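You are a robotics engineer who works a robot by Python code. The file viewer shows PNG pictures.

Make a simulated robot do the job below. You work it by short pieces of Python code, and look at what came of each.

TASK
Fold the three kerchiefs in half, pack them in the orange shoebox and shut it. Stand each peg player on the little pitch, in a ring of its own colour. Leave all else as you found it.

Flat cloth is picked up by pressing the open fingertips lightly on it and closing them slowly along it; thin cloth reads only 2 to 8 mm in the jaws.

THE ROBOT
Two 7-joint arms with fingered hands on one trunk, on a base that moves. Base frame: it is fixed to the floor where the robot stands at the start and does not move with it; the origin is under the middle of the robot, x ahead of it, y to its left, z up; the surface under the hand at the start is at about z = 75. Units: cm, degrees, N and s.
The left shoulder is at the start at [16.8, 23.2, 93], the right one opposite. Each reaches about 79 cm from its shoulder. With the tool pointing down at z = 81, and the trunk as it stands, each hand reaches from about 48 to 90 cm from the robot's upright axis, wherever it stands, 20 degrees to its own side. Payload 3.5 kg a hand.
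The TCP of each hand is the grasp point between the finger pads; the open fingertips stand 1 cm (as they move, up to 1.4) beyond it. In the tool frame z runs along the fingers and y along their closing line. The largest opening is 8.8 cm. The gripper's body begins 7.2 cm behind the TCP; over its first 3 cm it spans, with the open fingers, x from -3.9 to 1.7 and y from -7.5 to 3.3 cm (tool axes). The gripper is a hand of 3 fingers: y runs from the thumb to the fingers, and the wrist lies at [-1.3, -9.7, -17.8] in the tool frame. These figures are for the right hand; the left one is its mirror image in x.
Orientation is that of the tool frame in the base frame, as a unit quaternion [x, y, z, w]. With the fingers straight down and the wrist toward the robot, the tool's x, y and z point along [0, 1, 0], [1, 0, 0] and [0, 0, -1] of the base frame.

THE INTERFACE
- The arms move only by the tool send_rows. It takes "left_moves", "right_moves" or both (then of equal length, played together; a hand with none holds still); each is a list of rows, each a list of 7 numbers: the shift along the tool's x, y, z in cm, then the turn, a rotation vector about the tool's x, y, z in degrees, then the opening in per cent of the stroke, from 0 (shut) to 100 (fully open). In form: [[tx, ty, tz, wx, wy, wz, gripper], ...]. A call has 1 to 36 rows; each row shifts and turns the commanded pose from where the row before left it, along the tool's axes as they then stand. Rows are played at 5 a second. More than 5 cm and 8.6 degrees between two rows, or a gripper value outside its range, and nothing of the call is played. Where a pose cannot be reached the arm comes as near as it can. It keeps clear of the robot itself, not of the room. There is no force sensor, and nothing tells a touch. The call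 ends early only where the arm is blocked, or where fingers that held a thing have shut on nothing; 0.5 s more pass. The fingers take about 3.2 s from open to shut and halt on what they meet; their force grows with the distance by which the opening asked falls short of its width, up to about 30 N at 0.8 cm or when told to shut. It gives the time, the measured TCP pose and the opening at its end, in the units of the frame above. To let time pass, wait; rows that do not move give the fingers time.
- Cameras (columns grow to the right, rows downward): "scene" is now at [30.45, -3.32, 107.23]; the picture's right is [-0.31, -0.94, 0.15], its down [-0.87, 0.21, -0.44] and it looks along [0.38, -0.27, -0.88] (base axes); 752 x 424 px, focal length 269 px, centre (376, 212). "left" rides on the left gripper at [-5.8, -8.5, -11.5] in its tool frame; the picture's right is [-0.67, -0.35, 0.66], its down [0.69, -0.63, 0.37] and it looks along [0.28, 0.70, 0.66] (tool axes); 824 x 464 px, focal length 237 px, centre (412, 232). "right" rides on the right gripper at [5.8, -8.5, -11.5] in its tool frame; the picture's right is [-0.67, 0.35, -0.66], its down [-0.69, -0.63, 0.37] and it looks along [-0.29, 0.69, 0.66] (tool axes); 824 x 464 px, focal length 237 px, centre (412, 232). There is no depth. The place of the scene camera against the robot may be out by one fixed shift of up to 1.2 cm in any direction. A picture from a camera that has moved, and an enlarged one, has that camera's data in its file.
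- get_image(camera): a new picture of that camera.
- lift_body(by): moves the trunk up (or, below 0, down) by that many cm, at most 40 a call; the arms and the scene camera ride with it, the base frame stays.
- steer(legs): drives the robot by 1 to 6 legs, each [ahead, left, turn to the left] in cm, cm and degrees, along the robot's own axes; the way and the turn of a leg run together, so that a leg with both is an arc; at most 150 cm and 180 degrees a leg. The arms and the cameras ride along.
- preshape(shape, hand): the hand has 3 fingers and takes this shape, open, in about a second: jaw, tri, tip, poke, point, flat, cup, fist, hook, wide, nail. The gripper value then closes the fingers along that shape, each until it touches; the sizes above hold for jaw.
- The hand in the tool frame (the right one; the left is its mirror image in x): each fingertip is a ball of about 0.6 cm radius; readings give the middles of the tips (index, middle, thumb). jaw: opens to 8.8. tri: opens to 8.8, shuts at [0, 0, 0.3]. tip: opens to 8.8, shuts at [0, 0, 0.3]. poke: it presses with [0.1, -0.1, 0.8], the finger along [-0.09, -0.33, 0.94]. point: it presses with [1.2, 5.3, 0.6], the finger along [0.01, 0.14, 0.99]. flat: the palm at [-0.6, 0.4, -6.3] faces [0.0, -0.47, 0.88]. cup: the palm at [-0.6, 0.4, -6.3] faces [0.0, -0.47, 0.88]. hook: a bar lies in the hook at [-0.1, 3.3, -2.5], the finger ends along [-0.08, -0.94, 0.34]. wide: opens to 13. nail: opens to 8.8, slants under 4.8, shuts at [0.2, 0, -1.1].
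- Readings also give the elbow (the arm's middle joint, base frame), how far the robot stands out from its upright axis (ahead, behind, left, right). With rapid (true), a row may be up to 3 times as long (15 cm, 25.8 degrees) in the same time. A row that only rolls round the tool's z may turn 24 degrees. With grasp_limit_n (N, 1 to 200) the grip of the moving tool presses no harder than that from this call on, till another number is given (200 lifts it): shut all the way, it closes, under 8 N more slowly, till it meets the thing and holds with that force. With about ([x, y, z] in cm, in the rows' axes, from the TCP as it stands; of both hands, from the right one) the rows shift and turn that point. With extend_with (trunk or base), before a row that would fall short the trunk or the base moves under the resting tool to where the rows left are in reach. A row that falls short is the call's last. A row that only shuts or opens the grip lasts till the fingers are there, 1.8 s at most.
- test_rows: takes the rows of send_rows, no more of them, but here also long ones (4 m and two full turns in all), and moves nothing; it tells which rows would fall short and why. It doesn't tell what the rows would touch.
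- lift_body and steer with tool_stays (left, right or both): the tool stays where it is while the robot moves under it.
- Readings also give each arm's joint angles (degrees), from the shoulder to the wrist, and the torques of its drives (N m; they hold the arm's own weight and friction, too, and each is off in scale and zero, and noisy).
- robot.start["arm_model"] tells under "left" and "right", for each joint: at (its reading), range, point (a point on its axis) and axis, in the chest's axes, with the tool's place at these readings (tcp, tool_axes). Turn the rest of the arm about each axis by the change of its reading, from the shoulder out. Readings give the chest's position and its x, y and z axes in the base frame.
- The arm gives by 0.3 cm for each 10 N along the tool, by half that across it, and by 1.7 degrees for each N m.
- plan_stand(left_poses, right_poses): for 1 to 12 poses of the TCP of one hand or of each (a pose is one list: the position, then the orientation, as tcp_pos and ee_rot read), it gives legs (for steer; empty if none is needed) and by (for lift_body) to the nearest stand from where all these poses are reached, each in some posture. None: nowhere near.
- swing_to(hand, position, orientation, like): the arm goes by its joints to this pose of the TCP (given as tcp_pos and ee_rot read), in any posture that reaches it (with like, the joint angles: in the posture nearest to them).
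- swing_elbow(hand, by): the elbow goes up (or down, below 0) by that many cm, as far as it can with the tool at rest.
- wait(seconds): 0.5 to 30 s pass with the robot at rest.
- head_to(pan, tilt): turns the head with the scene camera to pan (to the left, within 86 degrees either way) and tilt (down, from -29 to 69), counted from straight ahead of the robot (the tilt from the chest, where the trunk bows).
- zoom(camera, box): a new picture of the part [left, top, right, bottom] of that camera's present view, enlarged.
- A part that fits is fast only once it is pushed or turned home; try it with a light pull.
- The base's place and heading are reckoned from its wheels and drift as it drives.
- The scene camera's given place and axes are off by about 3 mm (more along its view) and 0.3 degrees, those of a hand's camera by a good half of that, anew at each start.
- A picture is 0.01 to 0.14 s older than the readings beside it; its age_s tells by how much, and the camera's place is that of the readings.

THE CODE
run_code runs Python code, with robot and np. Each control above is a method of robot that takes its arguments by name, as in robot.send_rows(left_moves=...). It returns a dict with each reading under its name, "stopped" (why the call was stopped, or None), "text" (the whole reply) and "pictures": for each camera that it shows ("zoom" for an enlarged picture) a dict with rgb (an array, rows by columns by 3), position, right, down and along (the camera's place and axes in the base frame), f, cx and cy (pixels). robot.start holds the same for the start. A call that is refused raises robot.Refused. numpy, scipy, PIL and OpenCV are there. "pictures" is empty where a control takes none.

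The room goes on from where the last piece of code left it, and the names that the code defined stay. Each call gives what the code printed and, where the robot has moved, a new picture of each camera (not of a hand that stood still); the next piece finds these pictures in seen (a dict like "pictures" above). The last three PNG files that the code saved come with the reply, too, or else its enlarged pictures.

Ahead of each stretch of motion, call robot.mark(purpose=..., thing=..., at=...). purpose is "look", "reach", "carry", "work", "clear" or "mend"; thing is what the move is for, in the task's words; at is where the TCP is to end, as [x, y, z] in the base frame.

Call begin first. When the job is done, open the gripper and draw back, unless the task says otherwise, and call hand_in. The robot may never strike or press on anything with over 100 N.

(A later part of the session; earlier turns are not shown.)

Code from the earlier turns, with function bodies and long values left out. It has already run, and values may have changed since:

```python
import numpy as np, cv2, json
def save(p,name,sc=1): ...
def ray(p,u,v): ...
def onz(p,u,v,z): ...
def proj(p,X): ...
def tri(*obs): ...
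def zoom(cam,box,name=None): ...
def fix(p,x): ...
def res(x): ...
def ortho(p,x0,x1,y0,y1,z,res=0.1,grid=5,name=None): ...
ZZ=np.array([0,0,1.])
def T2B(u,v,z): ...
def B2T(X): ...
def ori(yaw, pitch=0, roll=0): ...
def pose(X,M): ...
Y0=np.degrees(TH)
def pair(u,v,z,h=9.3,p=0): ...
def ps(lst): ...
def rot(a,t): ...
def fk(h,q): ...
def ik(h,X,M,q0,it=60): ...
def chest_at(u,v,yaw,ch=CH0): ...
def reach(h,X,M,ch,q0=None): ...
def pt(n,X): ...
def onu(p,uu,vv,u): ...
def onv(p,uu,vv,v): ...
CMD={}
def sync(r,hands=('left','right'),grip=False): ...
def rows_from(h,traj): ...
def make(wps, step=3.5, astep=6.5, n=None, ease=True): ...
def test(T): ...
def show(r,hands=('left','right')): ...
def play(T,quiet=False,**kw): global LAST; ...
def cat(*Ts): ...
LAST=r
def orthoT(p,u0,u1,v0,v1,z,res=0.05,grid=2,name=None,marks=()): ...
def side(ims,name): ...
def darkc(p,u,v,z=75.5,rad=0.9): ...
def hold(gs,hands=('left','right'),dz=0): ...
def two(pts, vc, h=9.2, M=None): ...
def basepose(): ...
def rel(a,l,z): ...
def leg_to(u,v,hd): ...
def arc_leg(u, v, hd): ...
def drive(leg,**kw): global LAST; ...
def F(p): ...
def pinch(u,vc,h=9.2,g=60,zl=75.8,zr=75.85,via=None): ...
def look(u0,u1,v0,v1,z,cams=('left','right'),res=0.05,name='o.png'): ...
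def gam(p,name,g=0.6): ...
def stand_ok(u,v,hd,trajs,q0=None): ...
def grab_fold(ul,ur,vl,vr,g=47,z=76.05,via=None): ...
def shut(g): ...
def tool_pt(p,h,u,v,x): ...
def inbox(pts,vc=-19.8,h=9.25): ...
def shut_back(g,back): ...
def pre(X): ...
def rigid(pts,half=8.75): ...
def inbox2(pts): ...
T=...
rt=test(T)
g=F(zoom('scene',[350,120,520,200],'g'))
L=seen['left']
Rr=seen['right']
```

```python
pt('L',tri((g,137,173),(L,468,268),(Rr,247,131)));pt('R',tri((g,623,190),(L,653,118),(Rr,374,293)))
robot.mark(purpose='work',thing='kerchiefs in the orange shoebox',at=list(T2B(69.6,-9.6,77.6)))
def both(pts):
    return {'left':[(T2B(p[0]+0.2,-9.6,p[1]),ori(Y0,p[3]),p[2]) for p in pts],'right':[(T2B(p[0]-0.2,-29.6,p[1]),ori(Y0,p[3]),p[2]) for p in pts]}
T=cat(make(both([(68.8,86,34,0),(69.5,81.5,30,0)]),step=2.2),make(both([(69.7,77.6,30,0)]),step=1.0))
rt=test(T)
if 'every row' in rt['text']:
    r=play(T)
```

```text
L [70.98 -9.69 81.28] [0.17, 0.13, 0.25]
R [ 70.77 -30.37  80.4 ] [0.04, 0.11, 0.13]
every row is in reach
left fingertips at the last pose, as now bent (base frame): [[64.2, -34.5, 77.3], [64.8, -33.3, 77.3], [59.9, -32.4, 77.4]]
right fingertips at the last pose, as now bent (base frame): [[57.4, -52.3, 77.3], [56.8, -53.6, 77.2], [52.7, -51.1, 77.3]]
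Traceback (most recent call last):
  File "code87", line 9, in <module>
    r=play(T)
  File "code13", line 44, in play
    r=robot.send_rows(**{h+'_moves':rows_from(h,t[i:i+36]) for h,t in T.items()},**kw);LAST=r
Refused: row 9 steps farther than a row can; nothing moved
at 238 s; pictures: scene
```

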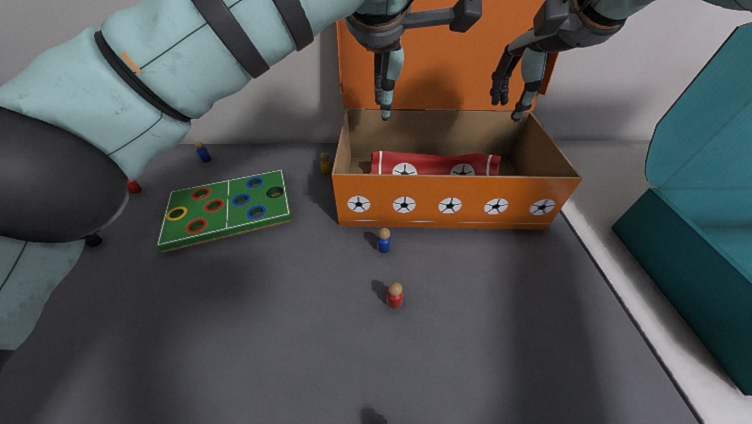

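```python
def seq(*parts):
    keep={h:list(v) for h,v in CMD.items()};out=None
    try:
        for wps,kw in parts:
            T=make(wps,**kw)
            for h in T: CMD[h]=list(T[h][-1])
            out=T if out is None else {h:out[h]+T[h] for h in out}
    finally: CMD.update(keep)
    return out
T=make(both([(68.8,86,34,0),(69.5,81.5,30,0),(69.7,77.6,30,0)]),step=1.5)
rt=test(T)
if 'every row' in rt['text']:
    r=play(T);look(55,80,-39,0,76.5,res=0.06)
```

```text
every row is in reach
left fingertips at the last pose, as now bent (base frame): [[64.2, -34.5, 77.3], [64.8, -33.2, 77.3], [60.0, -32.4, 77.4]]
right fingertips at the last pose, as now bent (base frame): [[57.4, -52.3, 77.3], [56.8, -53.6, 77.2], [52.7, -51.1, 77.3]]
t 240.9 stopped None
left T [69.93 -9.55 77.59] err [ 0.04  0.03 -0.01] ang [ 0.1 -0.1 -0.1] w 2.6 tips [[-0.48, 1.95, 0.35], [0.93, 1.96, 0.3], [0.0, -1.98, 0.24]] 
   q [111.0, 27.5, -60.8, 62.1, 77.9, -94.6, 86.1] tau [15.22, 3.89, 5.1, 0.76, -0.33, 0.11, 0.09] elbowT [41.94 14.02 91.5 ]
right T [ 69.57 -29.6   77.67] err [ 0.07 -0.03  0.07] ang [-0.1 -0.1  0.1] w 2.65 tips [[0.62, 1.93, 0.28], [-0.94, 2.05, 0.27], [0.01, -1.93, 0.26]] 
   q [119.7, 65.0, -90.8, 83.0, -123.2, 65.9, -145.3] tau [13.29, 3.09, 6.04, -1.02, -0.12, -0.14, -0.06] elbowT [ 36.23 -47.8   99.1 ]
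at 241 s; pictures: scene, right, left, o.png
```

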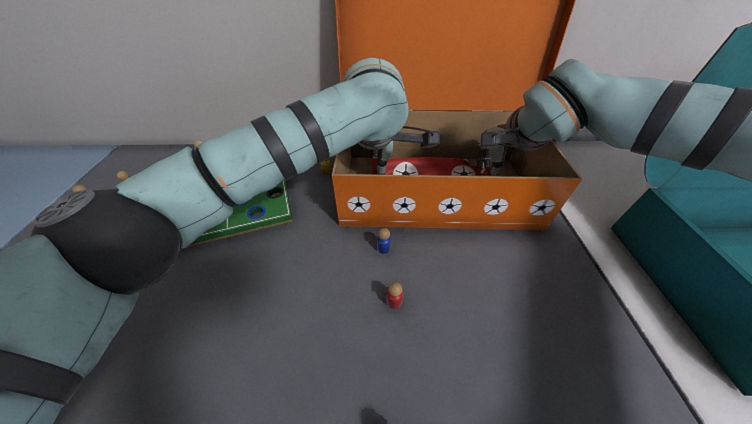

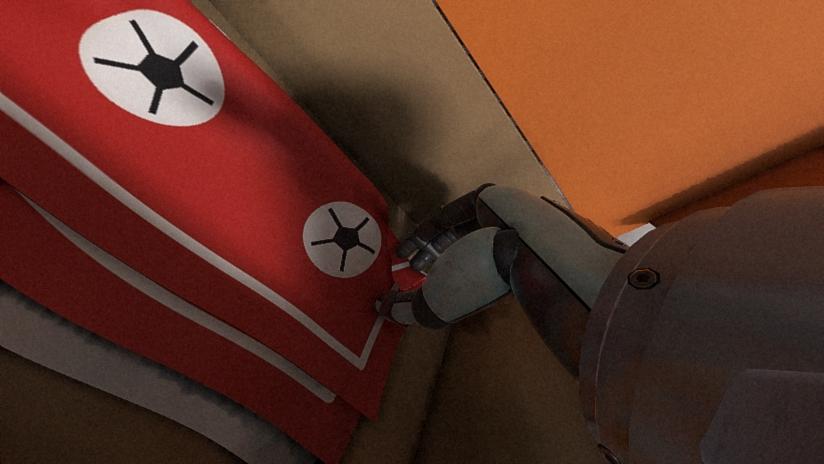

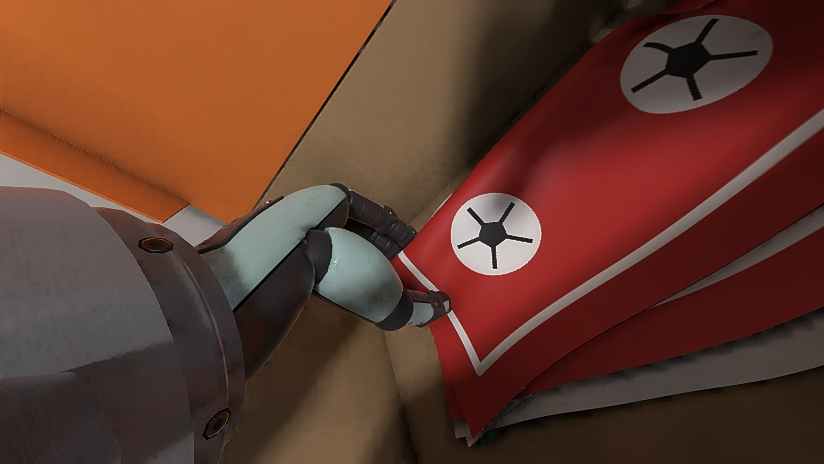

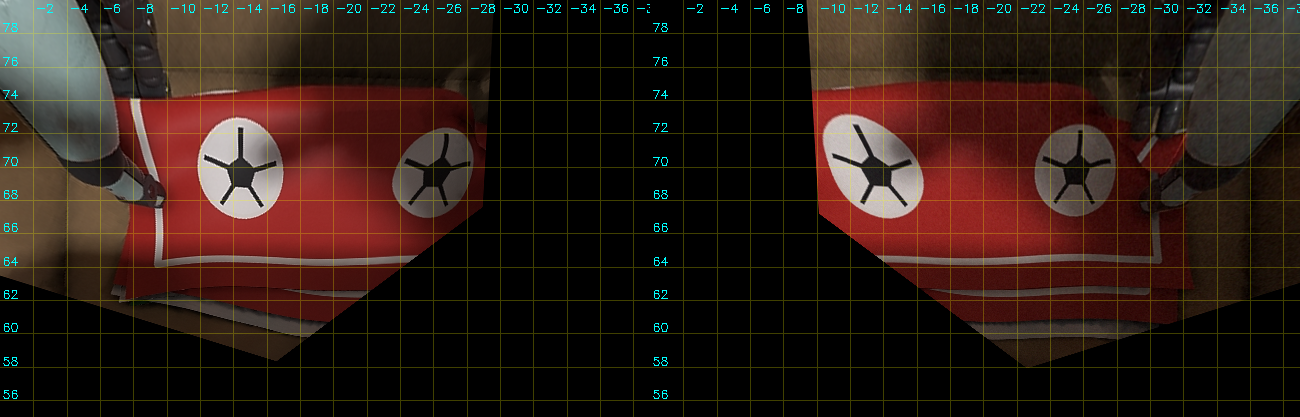

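```python
robot.mark(purpose='work',thing='kerchiefs in the orange shoebox',at=list(T2B(70.4,-9.6,78.4)))
def both(pts):
    return {'left':[(T2B(p[0]+0.2,-10.4,p[1]),ori(Y0,p[3]),p[2]) for p in pts],'right':[(T2B(p[0]-0.2,-29.3,p[1]),ori(Y0,p[3]),p[2]) for p in pts]}
T=make(both([(70.0,81,30,0),(69.3,83,30,0),(66.9,82.6,30,-3),(66.4,80,30,-4),(67.5,79.0,30,-4),(69.4,78.7,30,-2),(70.2,78.2,30,0)]),step=0.9)
rt=test(T)
if 'every row' in rt['text']:
    r=play(T);look(55,80,-39,0,76.5,res=0.06);zoom('scene',[350,120,520,200],'g')
```

```text
every row is in reach
left fingertips at the last pose, as now bent (base frame): [[64.1, -35.3, 77.8], [64.5, -34.0, 77.9], [60.6, -33.5, 77.9]]
right fingertips at the last pose, as now bent (base frame): [[57.5, -52.0, 77.9], [57.1, -53.3, 77.9], [53.7, -51.1, 77.9]]
t 245.3 stopped None
left T [ 70.42 -10.37  78.16] err [ 0.03  0.02 -0.04] ang [ 0.2  0.1 -0.1] w 2.6 tips [[-0.51, 1.95, 0.41], [0.93, 1.96, 0.3], [0.0, -1.98, 0.24]] 
   q [112.0, 24.9, -59.2, 57.9, 77.4, -94.9, 84.0] tau [16.1, 3.96, 4.69, 0.9, -0.36, 0.21, 0.03] elbowT [41.92 12.63 91.7 ]
right T [ 70.05 -29.25  78.19] err [ 0.06  0.03 -0.01] ang [0.1 0.1 0.2] w 2.63 tips [[0.62, 1.93, 0.28], [-0.94, 2.05, 0.27], [0.01, -1.93, 0.26]] 
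   q [120.1, 64.0, -90.4, 81.2, -122.4, 66.6, -146.8] tau [14.57, 3.59, 6.23, -0.67, -0.25, -0.26, 0.01] elbowT [ 36.56 -47.25  99.2 ]
at 245 s; pictures: scene, right, left, o.png, zg.png
```

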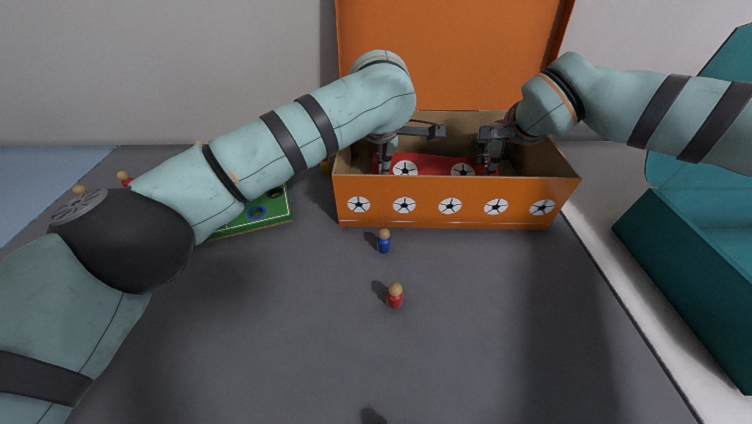

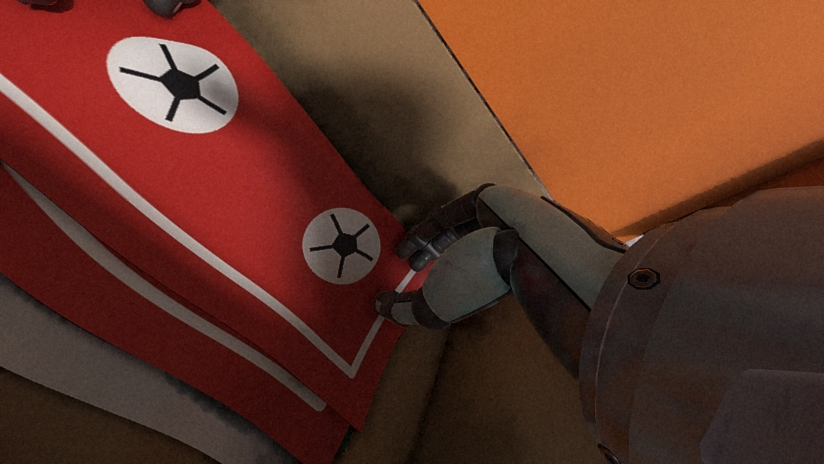

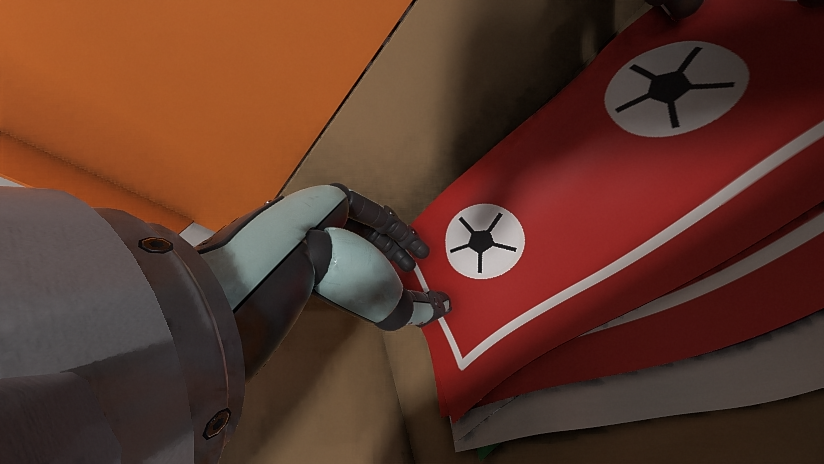

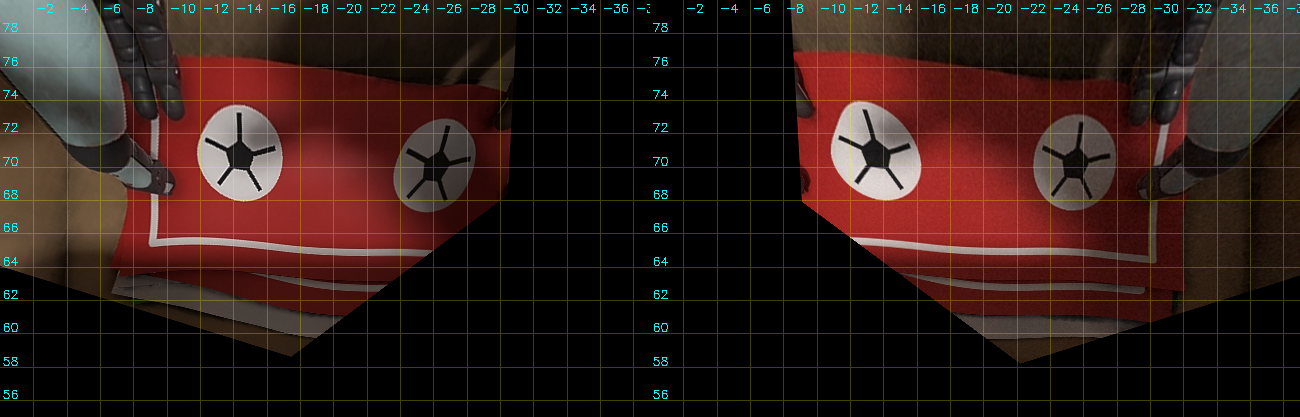

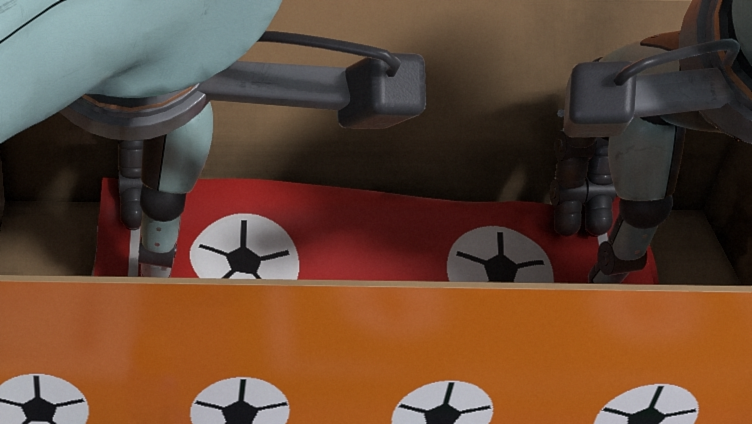

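```python
robot.mark(purpose='work',thing='kerchiefs in the orange shoebox',at=list(T2B(70.4,-10.4,77.3)))
r=play(make(both([(70.2,77.2,30,0)]),n=3,ease=False))
robot.mark(purpose='clear',thing='orange shoebox',at=list(T2B(64,-10.4,93)))
T=make(both([(69.8,82,30,0),(67.5,89,40,4),(64.5,93,50,10)]),step=2.2)
rt=test(T)
if 'every row' in rt['text']:
    r=play(T);look(55,80,-39,0,77,res=0.06);g=F(zoom('scene',[350,120,520,200],'g'));robot.head_to(pan=0,tilt=8)
```

```text
t 246.3 stopped None
left T [ 70.41 -10.4   77.21] err [ 0.01 -0.    0.01] ang [ 0.2  0.1 -0.1] w 2.59 tips [[-0.51, 1.95, 0.41], [0.93, 1.96, 0.3], [0.0, -1.98, 0.24]] 
   q [111.0, 24.8, -59.5, 58.1, 76.3, -93.9, 84.1] tau [14.99, 3.53, 4.41, 0.52, -0.18, 0.09, 0.02] elbowT [41.92 12.63 91.2 ]
right T [ 70.04 -29.34  77.22] err [ 0.02 -0.05  0.02] ang [ 0.2 -0.   0.2] w 2.63 tips [[0.62, 1.93, 0.28], [-0.94, 2.05, 0.27], [0.01, -1.93, 0.26]] 
   q [119.1, 63.8, -90.5, 81.4, -123.0, 65.6, -145.8] tau [13.88, 3.63, 6.24, -0.77, -0.16, -0.18, -0.03] elbowT [ 36.6  -47.34  98.8 ]
every row is in reach
left fingertips at the last pose, as now bent (base frame): [[58.7, -33.3, 92.9], [59.2, -32.0, 93.0], [55.3, -31.5, 92.3]]
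right fingertips at the last pose, as now bent (base frame): [[52.2, -50.0, 93.0], [51.8, -51.3, 93.0], [48.4, -49.1, 92.3]]
t 249.0 stopped None
left T [ 64.67 -10.4   92.96] err [-0.02  0.01 -0.04] ang [ 0.2 -0.  -0.3] w 4.23 tips [[-0.48, 2.66, 0.44], [0.89, 2.86, 0.27], [0.06, -2.73, 0.26]] 
   q [122.6, 34.1, -57.0, 78.7, 88.2, -113.9, 101.5] tau [14.84, 4.6, 5.75, 0.01, -0.34, -0.02, 0.11] elbowT [41.38 15.84 98.8 ]
right T [ 64.36 -29.31  92.96] err [ 0.05 -0.03 -0.04] ang [-0.2 -0.3  0.3] w 4.21 tips [[0.6, 2.72, 0.3], [-0.91, 2.78, 0.44], [-0.03, -2.82, 0.33]] 
   q [136.8, 76.4, -89.8, 98.8, -126.6, 77.6, -144.2] tau [11.58, -0.09, 6.3, -1.82, -0.23, -0.19, -0.05] elbowT [ 30.95 -50.82 105.7 ]
at 250 s; pictures: scene, right, left, o.png, zg.png
```

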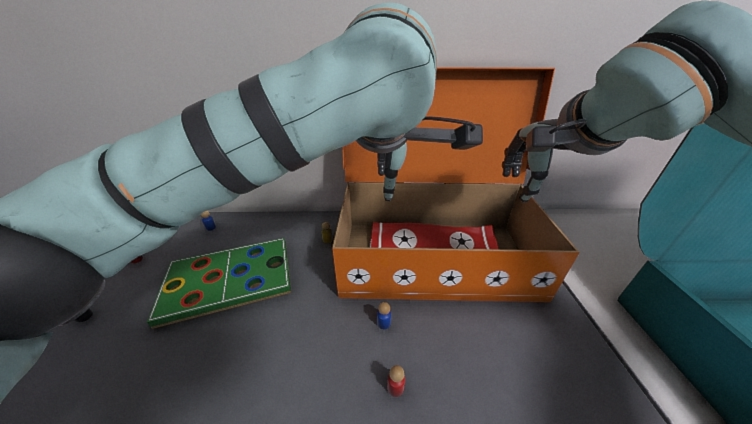

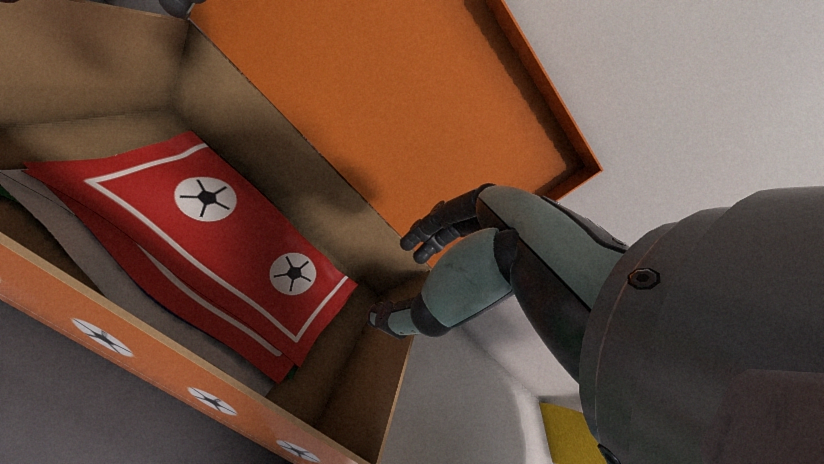

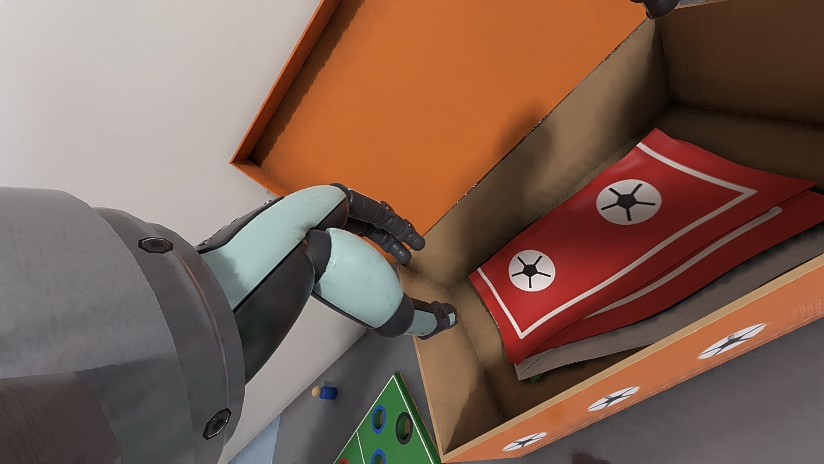

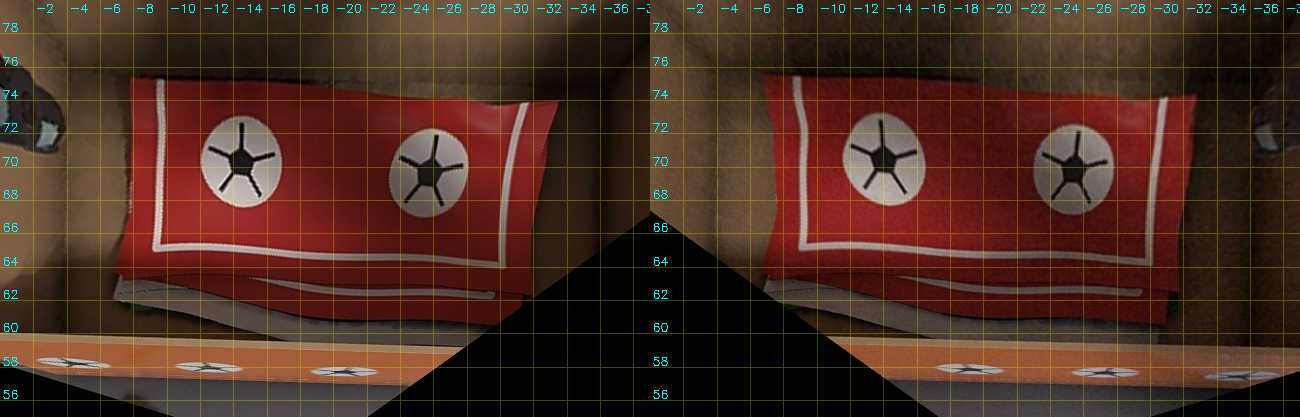

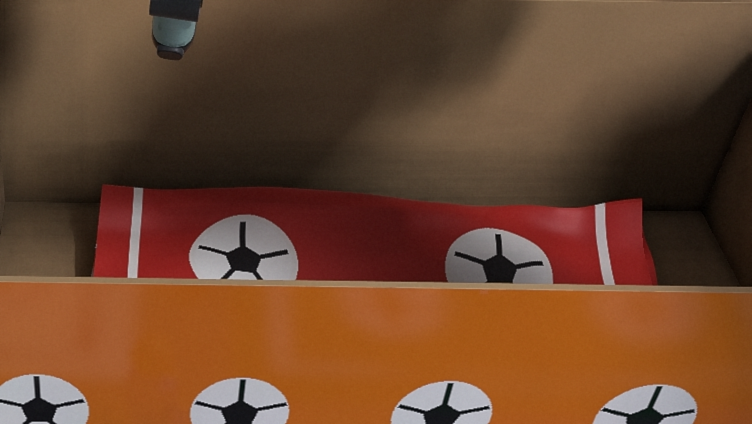

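```python
a=F(zoom('scene',[430,50,580,200],'g'));b=zoom('right',[520,120,640,220],'gr');c=zoom('left',[200,110,320,210],'gl')
sc=F(robot.get_image(camera='scene')['pictures']['scene'])
print('wall/table',[B2T(onz(sc,u,v,75.1)) for u,v in ((130,211),(240,211),(310,211))])
```

```text
wall/table [array([83.06, 50.54, 75.1 ]), array([83.05, 24.01, 75.1 ]), array([83.04,  7.11, 75.1 ])]
at 250 s; pictures: zg.png, zgr.png, zgl.png
```

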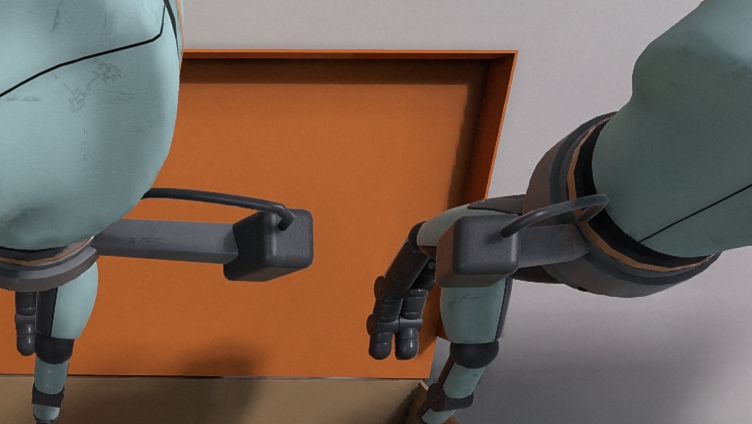

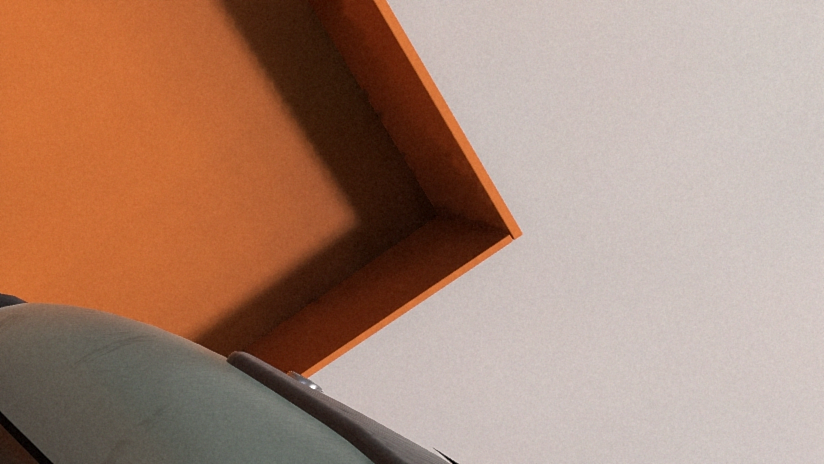

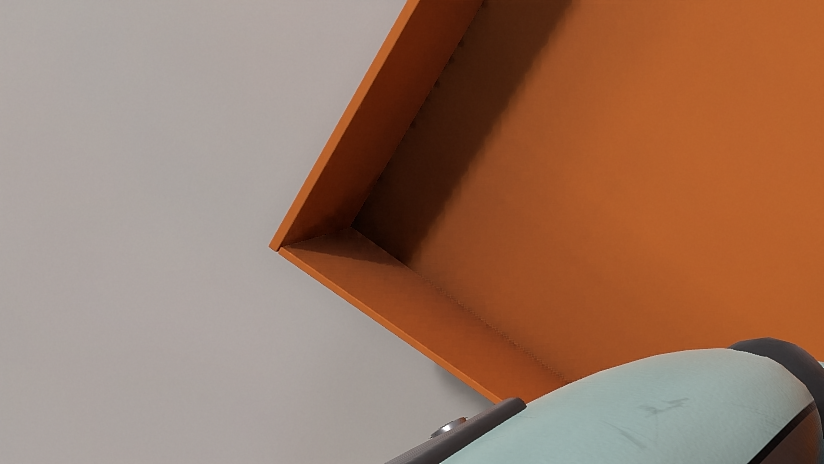

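```python
pt('skirt R outer',tri((a,518,50),(b,522,235)));pt('inner R',tri((a,491,60),(b,436,215)))
print('on v',B2T(onv(b,522,235,-37.4)),B2T(onv(b,436,215,-37.0)),'left',B2T(onv(c,269,246,-2.2)),B2T(onv(c,351,226,-2.6)))
print('scene z at u: ',[B2T(onu(a,518,50,u)) for u in (77,78,79)],[B2T(onu(a,491,60,u)) for u in (81,82,83)])
print('hinge',B2T(onu(a,200,376,77)),B2T(onu(a,420,379,76.3)))
```

```text
skirt R outer [ 77.74 -37.27 106.43] [0.11, 0.11]
inner R [ 79.64 -36.98 105.68] [0.12, 0.12]
on v [ 78.19 -37.4  106.48] [ 79.94 -37.   105.68] left [ 81.02  -2.2  106.49] [ 83.09  -2.6  105.67]
scene z at u:  [array([ 77.  , -36.96, 106.51]), array([ 78.  , -37.55, 106.4 ]), array([ 79.  , -38.14, 106.29])] [array([ 81.  , -37.89, 105.52]), array([ 82.  , -38.46, 105.4 ]), array([ 83.  , -39.02, 105.28])]
hinge [ 77.   -22.18  86.02] [ 76.3  -37.43  86.17]
at 250 s; pictures: none, as the robot has not moved
```

```python
sync(LAST)
VL=-27.;HU,HZ=76.65,86.3;YB=Y0-1.7
def lid_pose(th,s,n,p,g):
    t=np.radians(th);tip=T2B(HU-s*np.cos(t)+n*np.sin(t),VL,HZ+s*np.sin(t)+n*np.cos(t));M=ori(YB,p)
    return (tip-M@np.array([0,0.6+g*0.0442,0.33]),M,g)
app=[(T2B(66,-28,100),ori(YB,25),60),lid_pose(100,22.4,-3.0,35,60),lid_pose(100,22.0,1.5,35,60),lid_pose(100,18.7,1.7,35,60)]
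for x in app: print(B2T(x[0]), 'tip',B2T(x[0]+x[1]@np.array([0,3.25,0.33])),'thumb',B2T(x[0]+x[1]@np.array([0,-3.25,0.33])))
lw=[(T2B(60,-1,94),ori(Y0,8),50),(T2B(56,10,93.5),ori(Y0,4),50),(T2B(54.5,16,93),ori(Y0,2),50),(T2B(54,19,92.5),ori(Y0),50)]
TA=make({'left':lw,'right':app},step=2.2,astep=5)
arc=[lid_pose(*a) for a in ((95,18.6,1.5,35,58),(85,18.3,1.2,37,52),(70,18,1.0,40,46),(55,17.6,0.95,45,42),(40,17.3,0.95,51,40),(28,17.3,0.95,56,40),(19,17.3,0.95,60,40))]
rt=test(TA)
TB=seq(({'right':app},dict(step=4.5,astep=8)),({'right':arc},dict(step=3,astep=8)))
print(len(TB['right']));rt2=test(TB)
```

```text
[ 66. -28. 100.] tip [ 69.08 -28.09 101.07] thumb [ 63.2  -27.92  98.33]
[ 74.73 -26.92 107.29] tip [ 77.58 -27.   108.88] thumb [ 72.26 -26.84 105.15]
[ 79.1  -26.92 106.11] tip [ 81.95 -27.   107.7 ] thumb [ 76.62 -26.84 103.98]
[ 78.72 -26.92 102.83] tip [ 81.57 -27.   104.42] thumb [ 76.25 -26.84 100.69]
every row is in reach
left fingertips at the last pose, as now bent (base frame): [[59.5, -2.3, 92.0], [60.1, -1.0, 92.0], [54.5, 0.0, 92.0]]
right fingertips at the last pose, as now bent (base frame): [[67.0, -52.9, 104.1], [66.5, -54.4, 104.0], [62.6, -51.8, 100.9]]
20
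right hand would fall short: row 16, 17, 18, 19, 20 (row 16: joint 1, 5 at its end (1 is at the shoulder); short by 2.5 cm and 3.0 degrees; another posture of the arm reaches the last pose; with extend_with the robot looks for a place from which the rows are in reach)
right fingertips at the last pose, as now bent (base frame): [[47.8, -45.8, 93.2], [47.4, -47.2, 93.2], [45.0, -45.3, 88.4]]
at 250 s; pictures: scene
```

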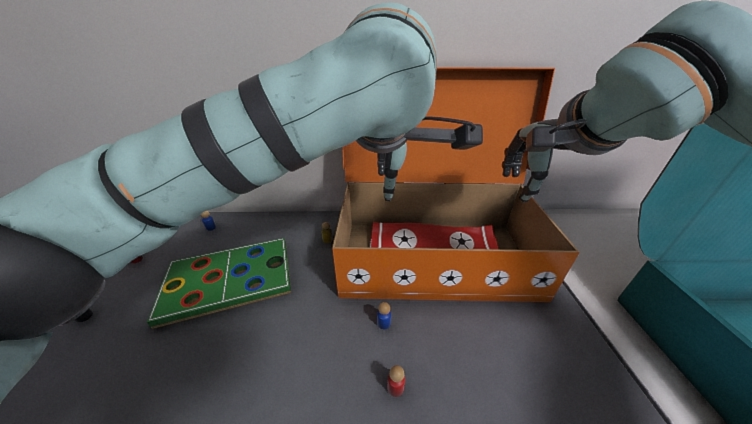

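```python
for pe in (46,42,38):
    arc=[lid_pose(*a) for a in ((95,18.6,1.5,35,58),(85,18.3,1.2,35,53),(70,18,1.0,36,48),(55,17.4,0.95,38,44),(40,16.6,0.95,(38+pe)/2,44),(28,16.1,0.95,pe,44),(20,16.0,0.95,pe,44))]
    TB=seq(({'right':app},dict(step=4.5,astep=8)),({'right':arc},dict(step=3,astep=8)))
    print(pe);rt2=test(TB)
ch=(np.array(LAST['chest position']),np.array(LAST['chest axes']).T)
q=LAST['right_joint angles']
for X,M,g_ in TB['right'][::2]:
    q,e,P=reach('right',X,M,ch,q);print(B2T(X).round(0),q.round(0),round(e,2),B2T(P[3]).round(0))
```

```text
46
right hand would fall short: row 17, 18, 19, 20 (row 17: joint 1, 5 at its end (1 is at the shoulder); short by 0.8 cm and 1.0 degrees; another posture of the arm reaches the last pose; with extend_with the robot looks for a place from which the rows are in reach)
right fingertips at the last pose, as now bent (base frame): [[49.0, -46.3, 92.8], [48.6, -47.7, 92.8], [45.3, -45.4, 88.9]]
42
right hand would fall short: row 18, 19, 20 (row 18: joint 1, 5 at its end (1 is at the shoulder); short by 2.3 cm and 1.0 degrees; another posture of the arm reaches the last pose; with extend_with the robot looks for a place from which the rows are in reach)
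right fingertips at the last pose, as now bent (base frame): [[49.1, -46.3, 92.8], [48.6, -47.7, 92.8], [45.0, -45.3, 89.1]]
38
right hand would fall short: row 19, 20 (row 19: joint 1, 5 at its end (1 is at the shoulder); short by 1.9 cm and 0.0 degrees; another posture of the arm reaches the last pose; with extend_with the robot looks for a place from which the rows are in reach)
right fingertips at the last pose, as now bent (base frame): [[49.1, -46.3, 92.8], [48.6, -47.7, 92.8], [44.8, -45.2, 89.4]]
[ 64. -29.  94.] [ 137.   76.  -90.   99. -128.   77. -143.] 0.02 [ 31. -51. 106.]
[ 66. -28. 100.] [ 141.   75.  -89.   99. -138.   76. -136.] 0.0 [ 31. -50. 107.]
[ 71. -27. 106.] [ 142.   67.  -87.   83. -138.   71. -141.] 0.01 [ 33. -47. 108.]
[ 79. -27. 106.] [ 138.   55.  -85.   59. -135.   59. -147.] 0.0 [ 37. -41. 106.]
[ 79. -27. 103.] [ 134.   57.  -86.   65. -139.   58. -139.] 0.0 [ 37. -43. 105.]
[ 76. -27. 103.] [ 136.   62.  -87.   76. -142.   62. -136.] 0.0 [ 36. -45. 106.]
[ 71. -27. 103.] [ 138.   70.  -88.   93. -148.   69. -129.] 0.01 [ 33. -48. 107.]
[ 66. -27. 100.] [ 138.   77.  -89.  109. -157.   75. -121.] 0.01 [ 31. -51. 106.]
[ 62. -27.  96.] [ 151.   80. -110.  120. -162.   73. -106.] 0.02 [ 28. -52. 109.]
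[ 60. -27.  92.] [ 168.   63. -145.  118. -162.   58.  -74.] 4.77 [ 29. -44. 115.]
at 250 s; pictures: scene
```

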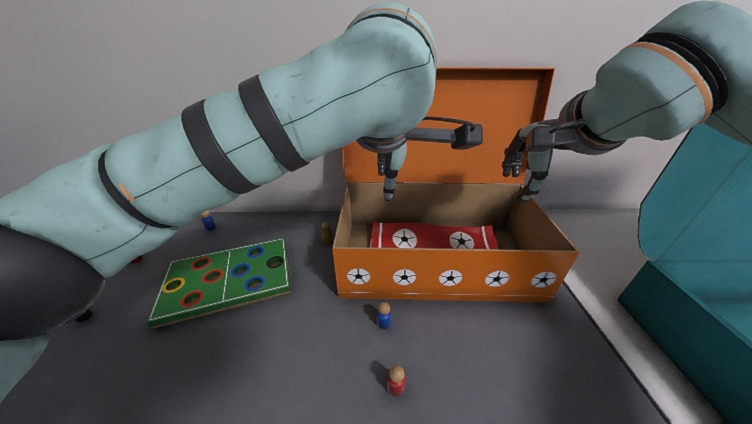

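```python
VL=-10.;HU=77.2
app=[(T2B(67,-10.2,100),ori(YB,25),60),lid_pose(100,22.4,-3.0,35,60),lid_pose(100,22.0,1.5,35,60),lid_pose(100,18.7,1.7,35,60)]
arc=[lid_pose(*a) for a in ((95,18.6,1.5,35,58),(85,18.3,1.2,37,53),(70,18,1.0,40,48),(55,17.5,0.95,44,44),(40,17.0,0.95,49,42),(28,16.7,0.95,53,42),(19,16.6,0.95,55,42))]
rw=[(T2B(57,-30,93.5),ori(Y0,5),50),(T2B(52,-30,93),ori(Y0,2),50),(T2B(49.5,-30,92.5),ori(Y0),50),(T2B(48.5,-30,92),ori(Y0),50)]
TA=make({'left':app,'right':rw},step=2.2,astep=5);test(TA)
TB=seq(({'left':app,'right':rw},dict(step=4.5,astep=8)),({'left':arc,'right':[rw[-1]]*len(arc)},dict(step=3,astep=8)))
rt2=test(TB)
q=LAST['left_joint angles']
for X,M,g_ in TB['left'][::2]+TB['left'][-1:]:
    q,e,P=reach('left',X,M,ch,q);print(B2T(X).round(0),q.round(0),round(e,2),B2T(P[3]).round(0),B2T(P[5]).round(0))
```

```text
every row is in reach
left fingertips at the last pose, as now bent (base frame): [[73.0, -38.1, 104.1], [73.6, -36.8, 104.2], [69.0, -35.9, 101.0]]
right fingertips at the last pose, as now bent (base frame): [[37.8, -45.3, 91.8], [37.4, -46.7, 91.7], [32.5, -43.9, 91.8]]
every row is in reach
left fingertips at the last pose, as now bent (base frame): [[54.5, -31.4, 92.7], [55.0, -30.1, 92.9], [51.7, -29.7, 88.3]]
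right fingertips at the last pose, as now bent (base frame): [[37.8, -45.2, 91.8], [37.4, -46.7, 91.7], [32.5, -43.9, 91.8]]
[ 65. -10.  94.] [ 123.   34.  -57.   78.   86. -113.  100.] 0.02 [41. 16. 99.] [ 52.  -9. 109.]
[ 67. -10. 100.] [ 125.   35.  -56.   79.   75. -106.   96.] 0.0 [ 41.  16. 100.] [ 51.  -8. 112.]
[ 72. -10. 106.] [130.  31. -55.  62.  64. -93.  81.] 0.02 [ 41.  13. 103.] [ 54.  -8. 116.]
[ 79. -10. 106.] [138.  17. -57.  21.  57. -63.  57.] 0.01 [ 38.   5. 104.] [ 61.  -8. 115.]
[ 79. -10. 103.] [131.  22. -58.  37.  54. -68.  67.] 0.01 [ 40.   9. 102.] [ 61.  -8. 112.]
[ 76. -10. 103.] [128.  28. -58.  54.  54. -78.  77.] 0.01 [ 41.  12. 101.] [ 58.  -8. 112.]
[ 71. -10. 102.] [123.  35. -57.  77.  54. -93.  91.] 0.0 [41. 16. 99.] [ 52.  -8. 110.]
[ 66. -10. 100.] [ 118.   39.  -58.   95.   52. -104.  104.] 0.0 [42. 19. 97.] [ 47.  -8. 106.]
[ 63. -10.  96.] [ 112.   40.  -61.  108.   45. -113.  115.] 0.02 [42. 20. 94.] [ 43.  -8. 100.]
[ 60. -10.  92.] [ 106.   39.  -65.  114.   36. -118.  122.] 0.01 [42. 20. 91.] [40. -8. 94.]
[ 60. -10.  91.] [ 105.   39.  -66.  115.   35. -119.  123.] 0.03 [41. 20. 90.] [40. -8. 93.]
at 250 s; pictures: scene
```

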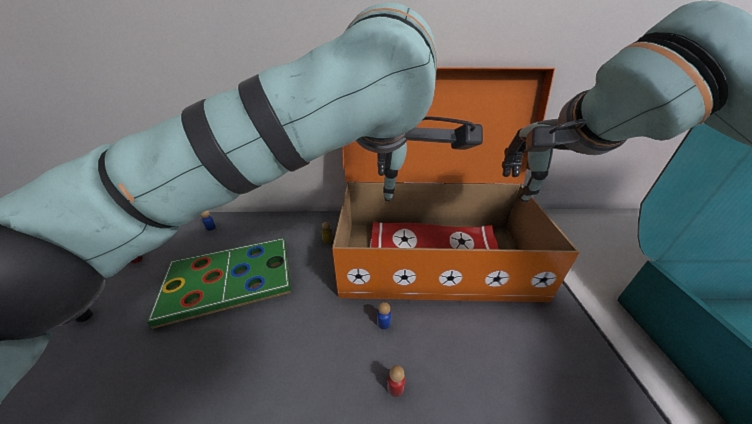

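```python
app=[(T2B(67,-10.2,100),ori(YB,25),60),lid_pose(100,22.4,-3.0,35,60),lid_pose(100,21.9,1.15,35,60),lid_pose(100,18.9,1.5,35,60)]
robot.mark(purpose='reach',thing='lid of the orange shoebox',at=list(app[-1][0]))
TA=make({'left':app,'right':rw},step=1.9,astep=5);rt=test(TA)
if 'every row' in rt['text']:
    r=play(TA);zoom('left',[300,120,560,360],'gl');zoom('scene',[300,20,580,200],'g')
```

```text
every row is in reach
left fingertips at the last pose, as now bent (base frame): [[72.9, -38.0, 104.3], [73.4, -36.7, 104.5], [68.8, -35.8, 101.2]]
right fingertips at the last pose, as now bent (base frame): [[37.8, -45.3, 91.7], [37.4, -46.7, 91.6], [32.5, -43.9, 91.8]]
t 254.5 stopped None
left T [ 78.96  -9.81 104.04] err [-0.1   0.15  0.98] ang [-0.6 -1.4  0.1] w 5.66 tips [[-0.51, 3.68, 0.27], [0.9, 3.7, 0.24], [0.0, -3.34, 0.31]] 
   q [131.2, 24.0, -58.4, 40.3, 53.0, -69.5, 69.3] tau [2.09, -0.63, 0.21, -1.02, 2.54, -1.32, -0.18] elbowT [ 40.19   9.53 102.  ]
right T [ 48.49 -29.92  92.09] err [0.02 0.07 0.09] ang [-0.1  0.2 -0.3] w 4.21 tips [[0.6, 2.72, 0.3], [-0.91, 2.78, 0.44], [-0.03, -2.82, 0.33]] 
   q [143.9, 91.4, -87.2, 126.1, -121.0, 95.9, -142.3] tau [7.87, -1.86, 5.41, -2.09, -0.31, -0.19, -0.01] elbowT [ 24.4  -55.59 106.  ]
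at 255 s; pictures: scene, right, left, zgl.png, zg.png
```

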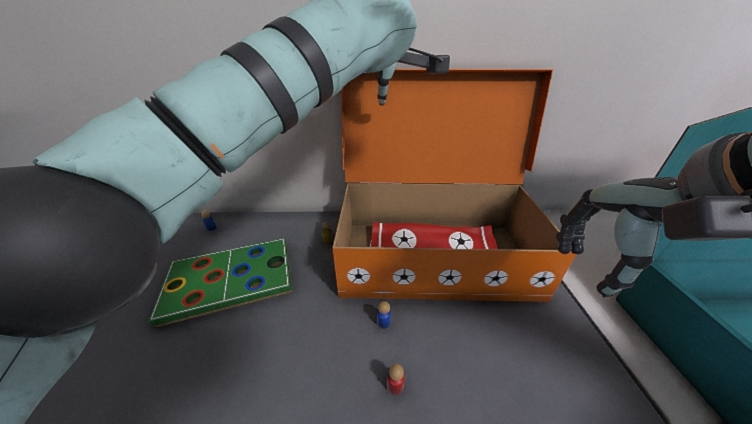

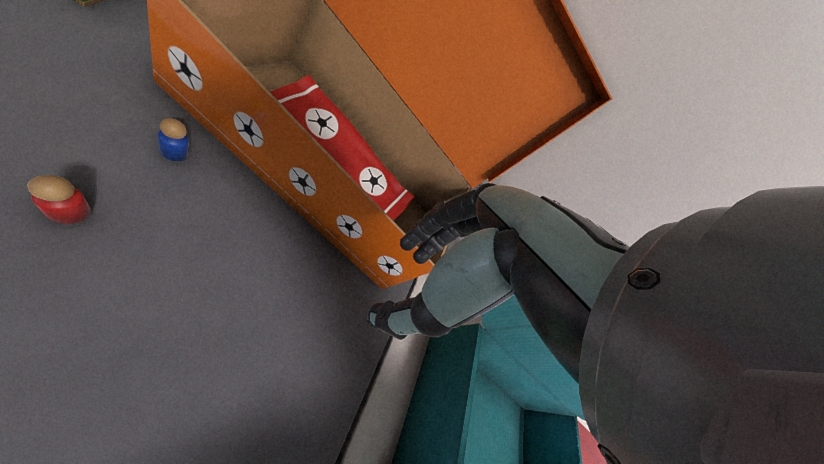

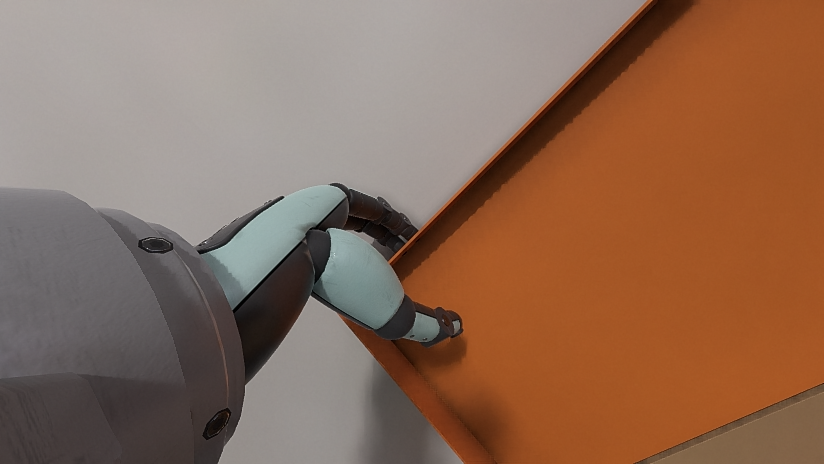

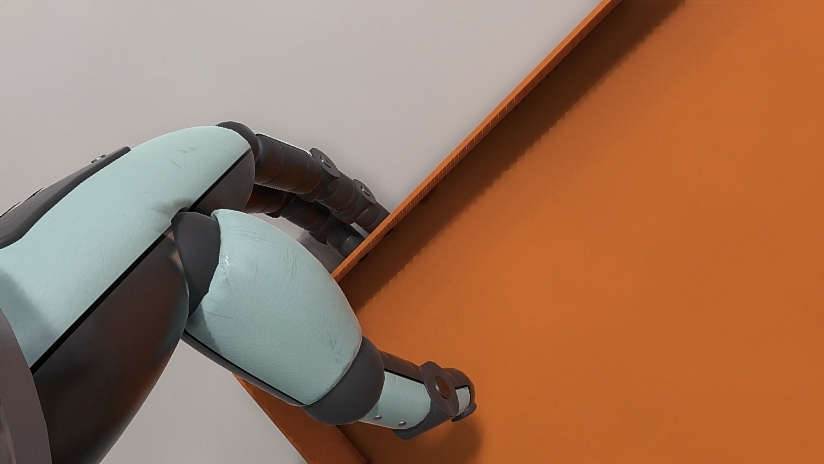

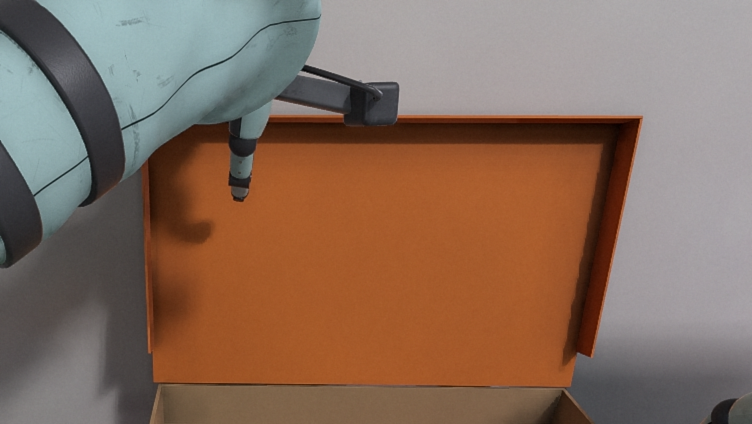

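```python
robot.mark(purpose='mend',thing='lid of the orange shoebox',at=list(CMD['left'][0]+ZZ*2.4))
X,M,g_=CMD['left']
r=play(make({'left':[(X+ZZ*2.4,M,g_)]},n=4))
a=F(zoom('scene',[470,50,590,200],'g'));b=zoom('right',[470,40,650,200],'gr');c=zoom('left',[300,120,560,380],'gl')
```

```text
t 256.5 stopped None
left T [ 79.08  -9.77 105.46] err [0.03 0.14 0.  ] ang [-0.1 -0.   0.1] w 5.31 tips [[-0.59, 3.2, 0.26], [0.89, 3.28, 0.29], [0.0, -3.34, 0.31]] 
   q [134.2, 21.9, -56.8, 34.2, 55.3, -69.3, 64.7] tau [15.66, 4.51, 3.16, 0.63, -0.27, 0.32, 0.04] elbowT [ 39.44   8.09 103.2 ]
at 257 s; pictures: scene, left, zg.png, zgr.png, zgl.png
```

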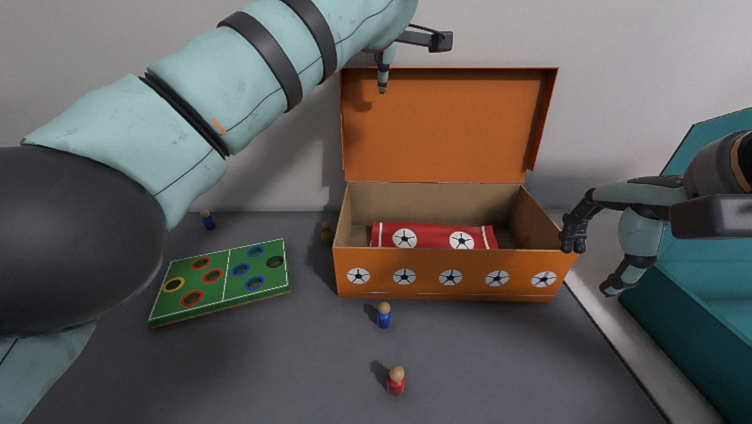

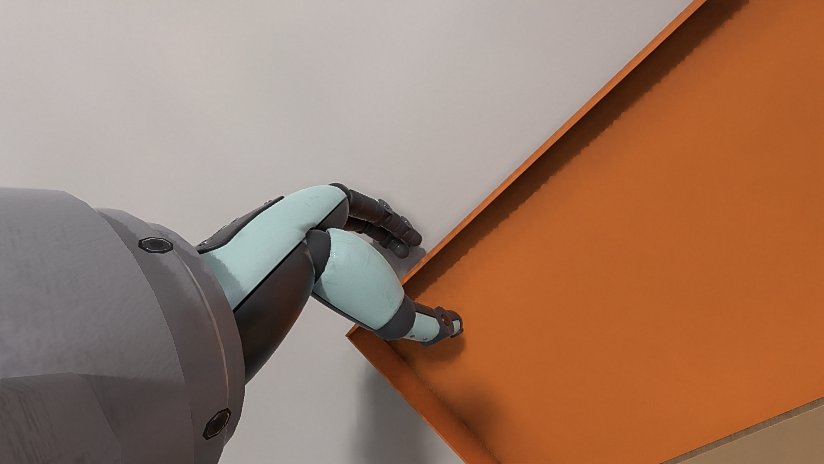

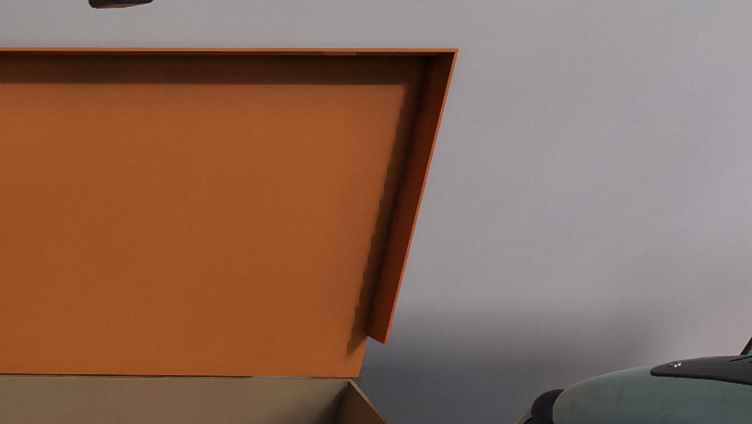

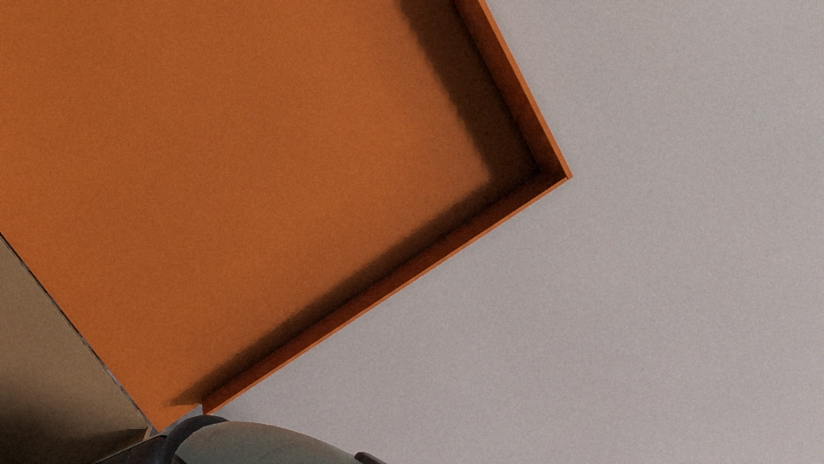

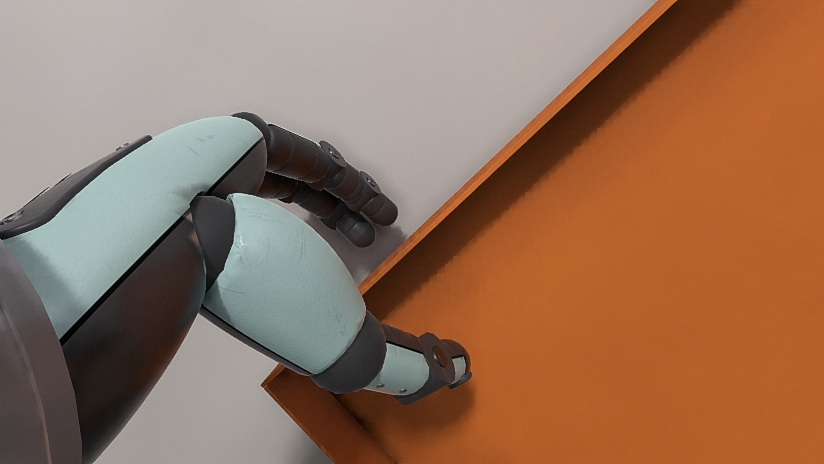

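```python
pt('skirt R outer',tri((a,458,48),(b,572,177)));pt('inner R',tri((a,431,56),(b,541,171)));pt('skirt R low',tri((a,385,344),(b,206,415)));pt('hinge R',tri((a,359,377),(b,158,433)))
a2=F(zoom('scene',[320,50,420,200],'g'));c2=zoom('left',[330,300,520,464],'gl')
```

```text
skirt R outer [ 76.6  -37.27 106.55] [0.02, 0.02]
inner R [ 78.45 -37.   105.95] [0.01, 0.01]
skirt R low [ 72.82 -36.81  90.59] [0.1, 0.1]
hinge R [ 74.74 -37.09  87.12] [0.03, 0.03]
at 257 s; pictures: zg.png, zgl.png
```

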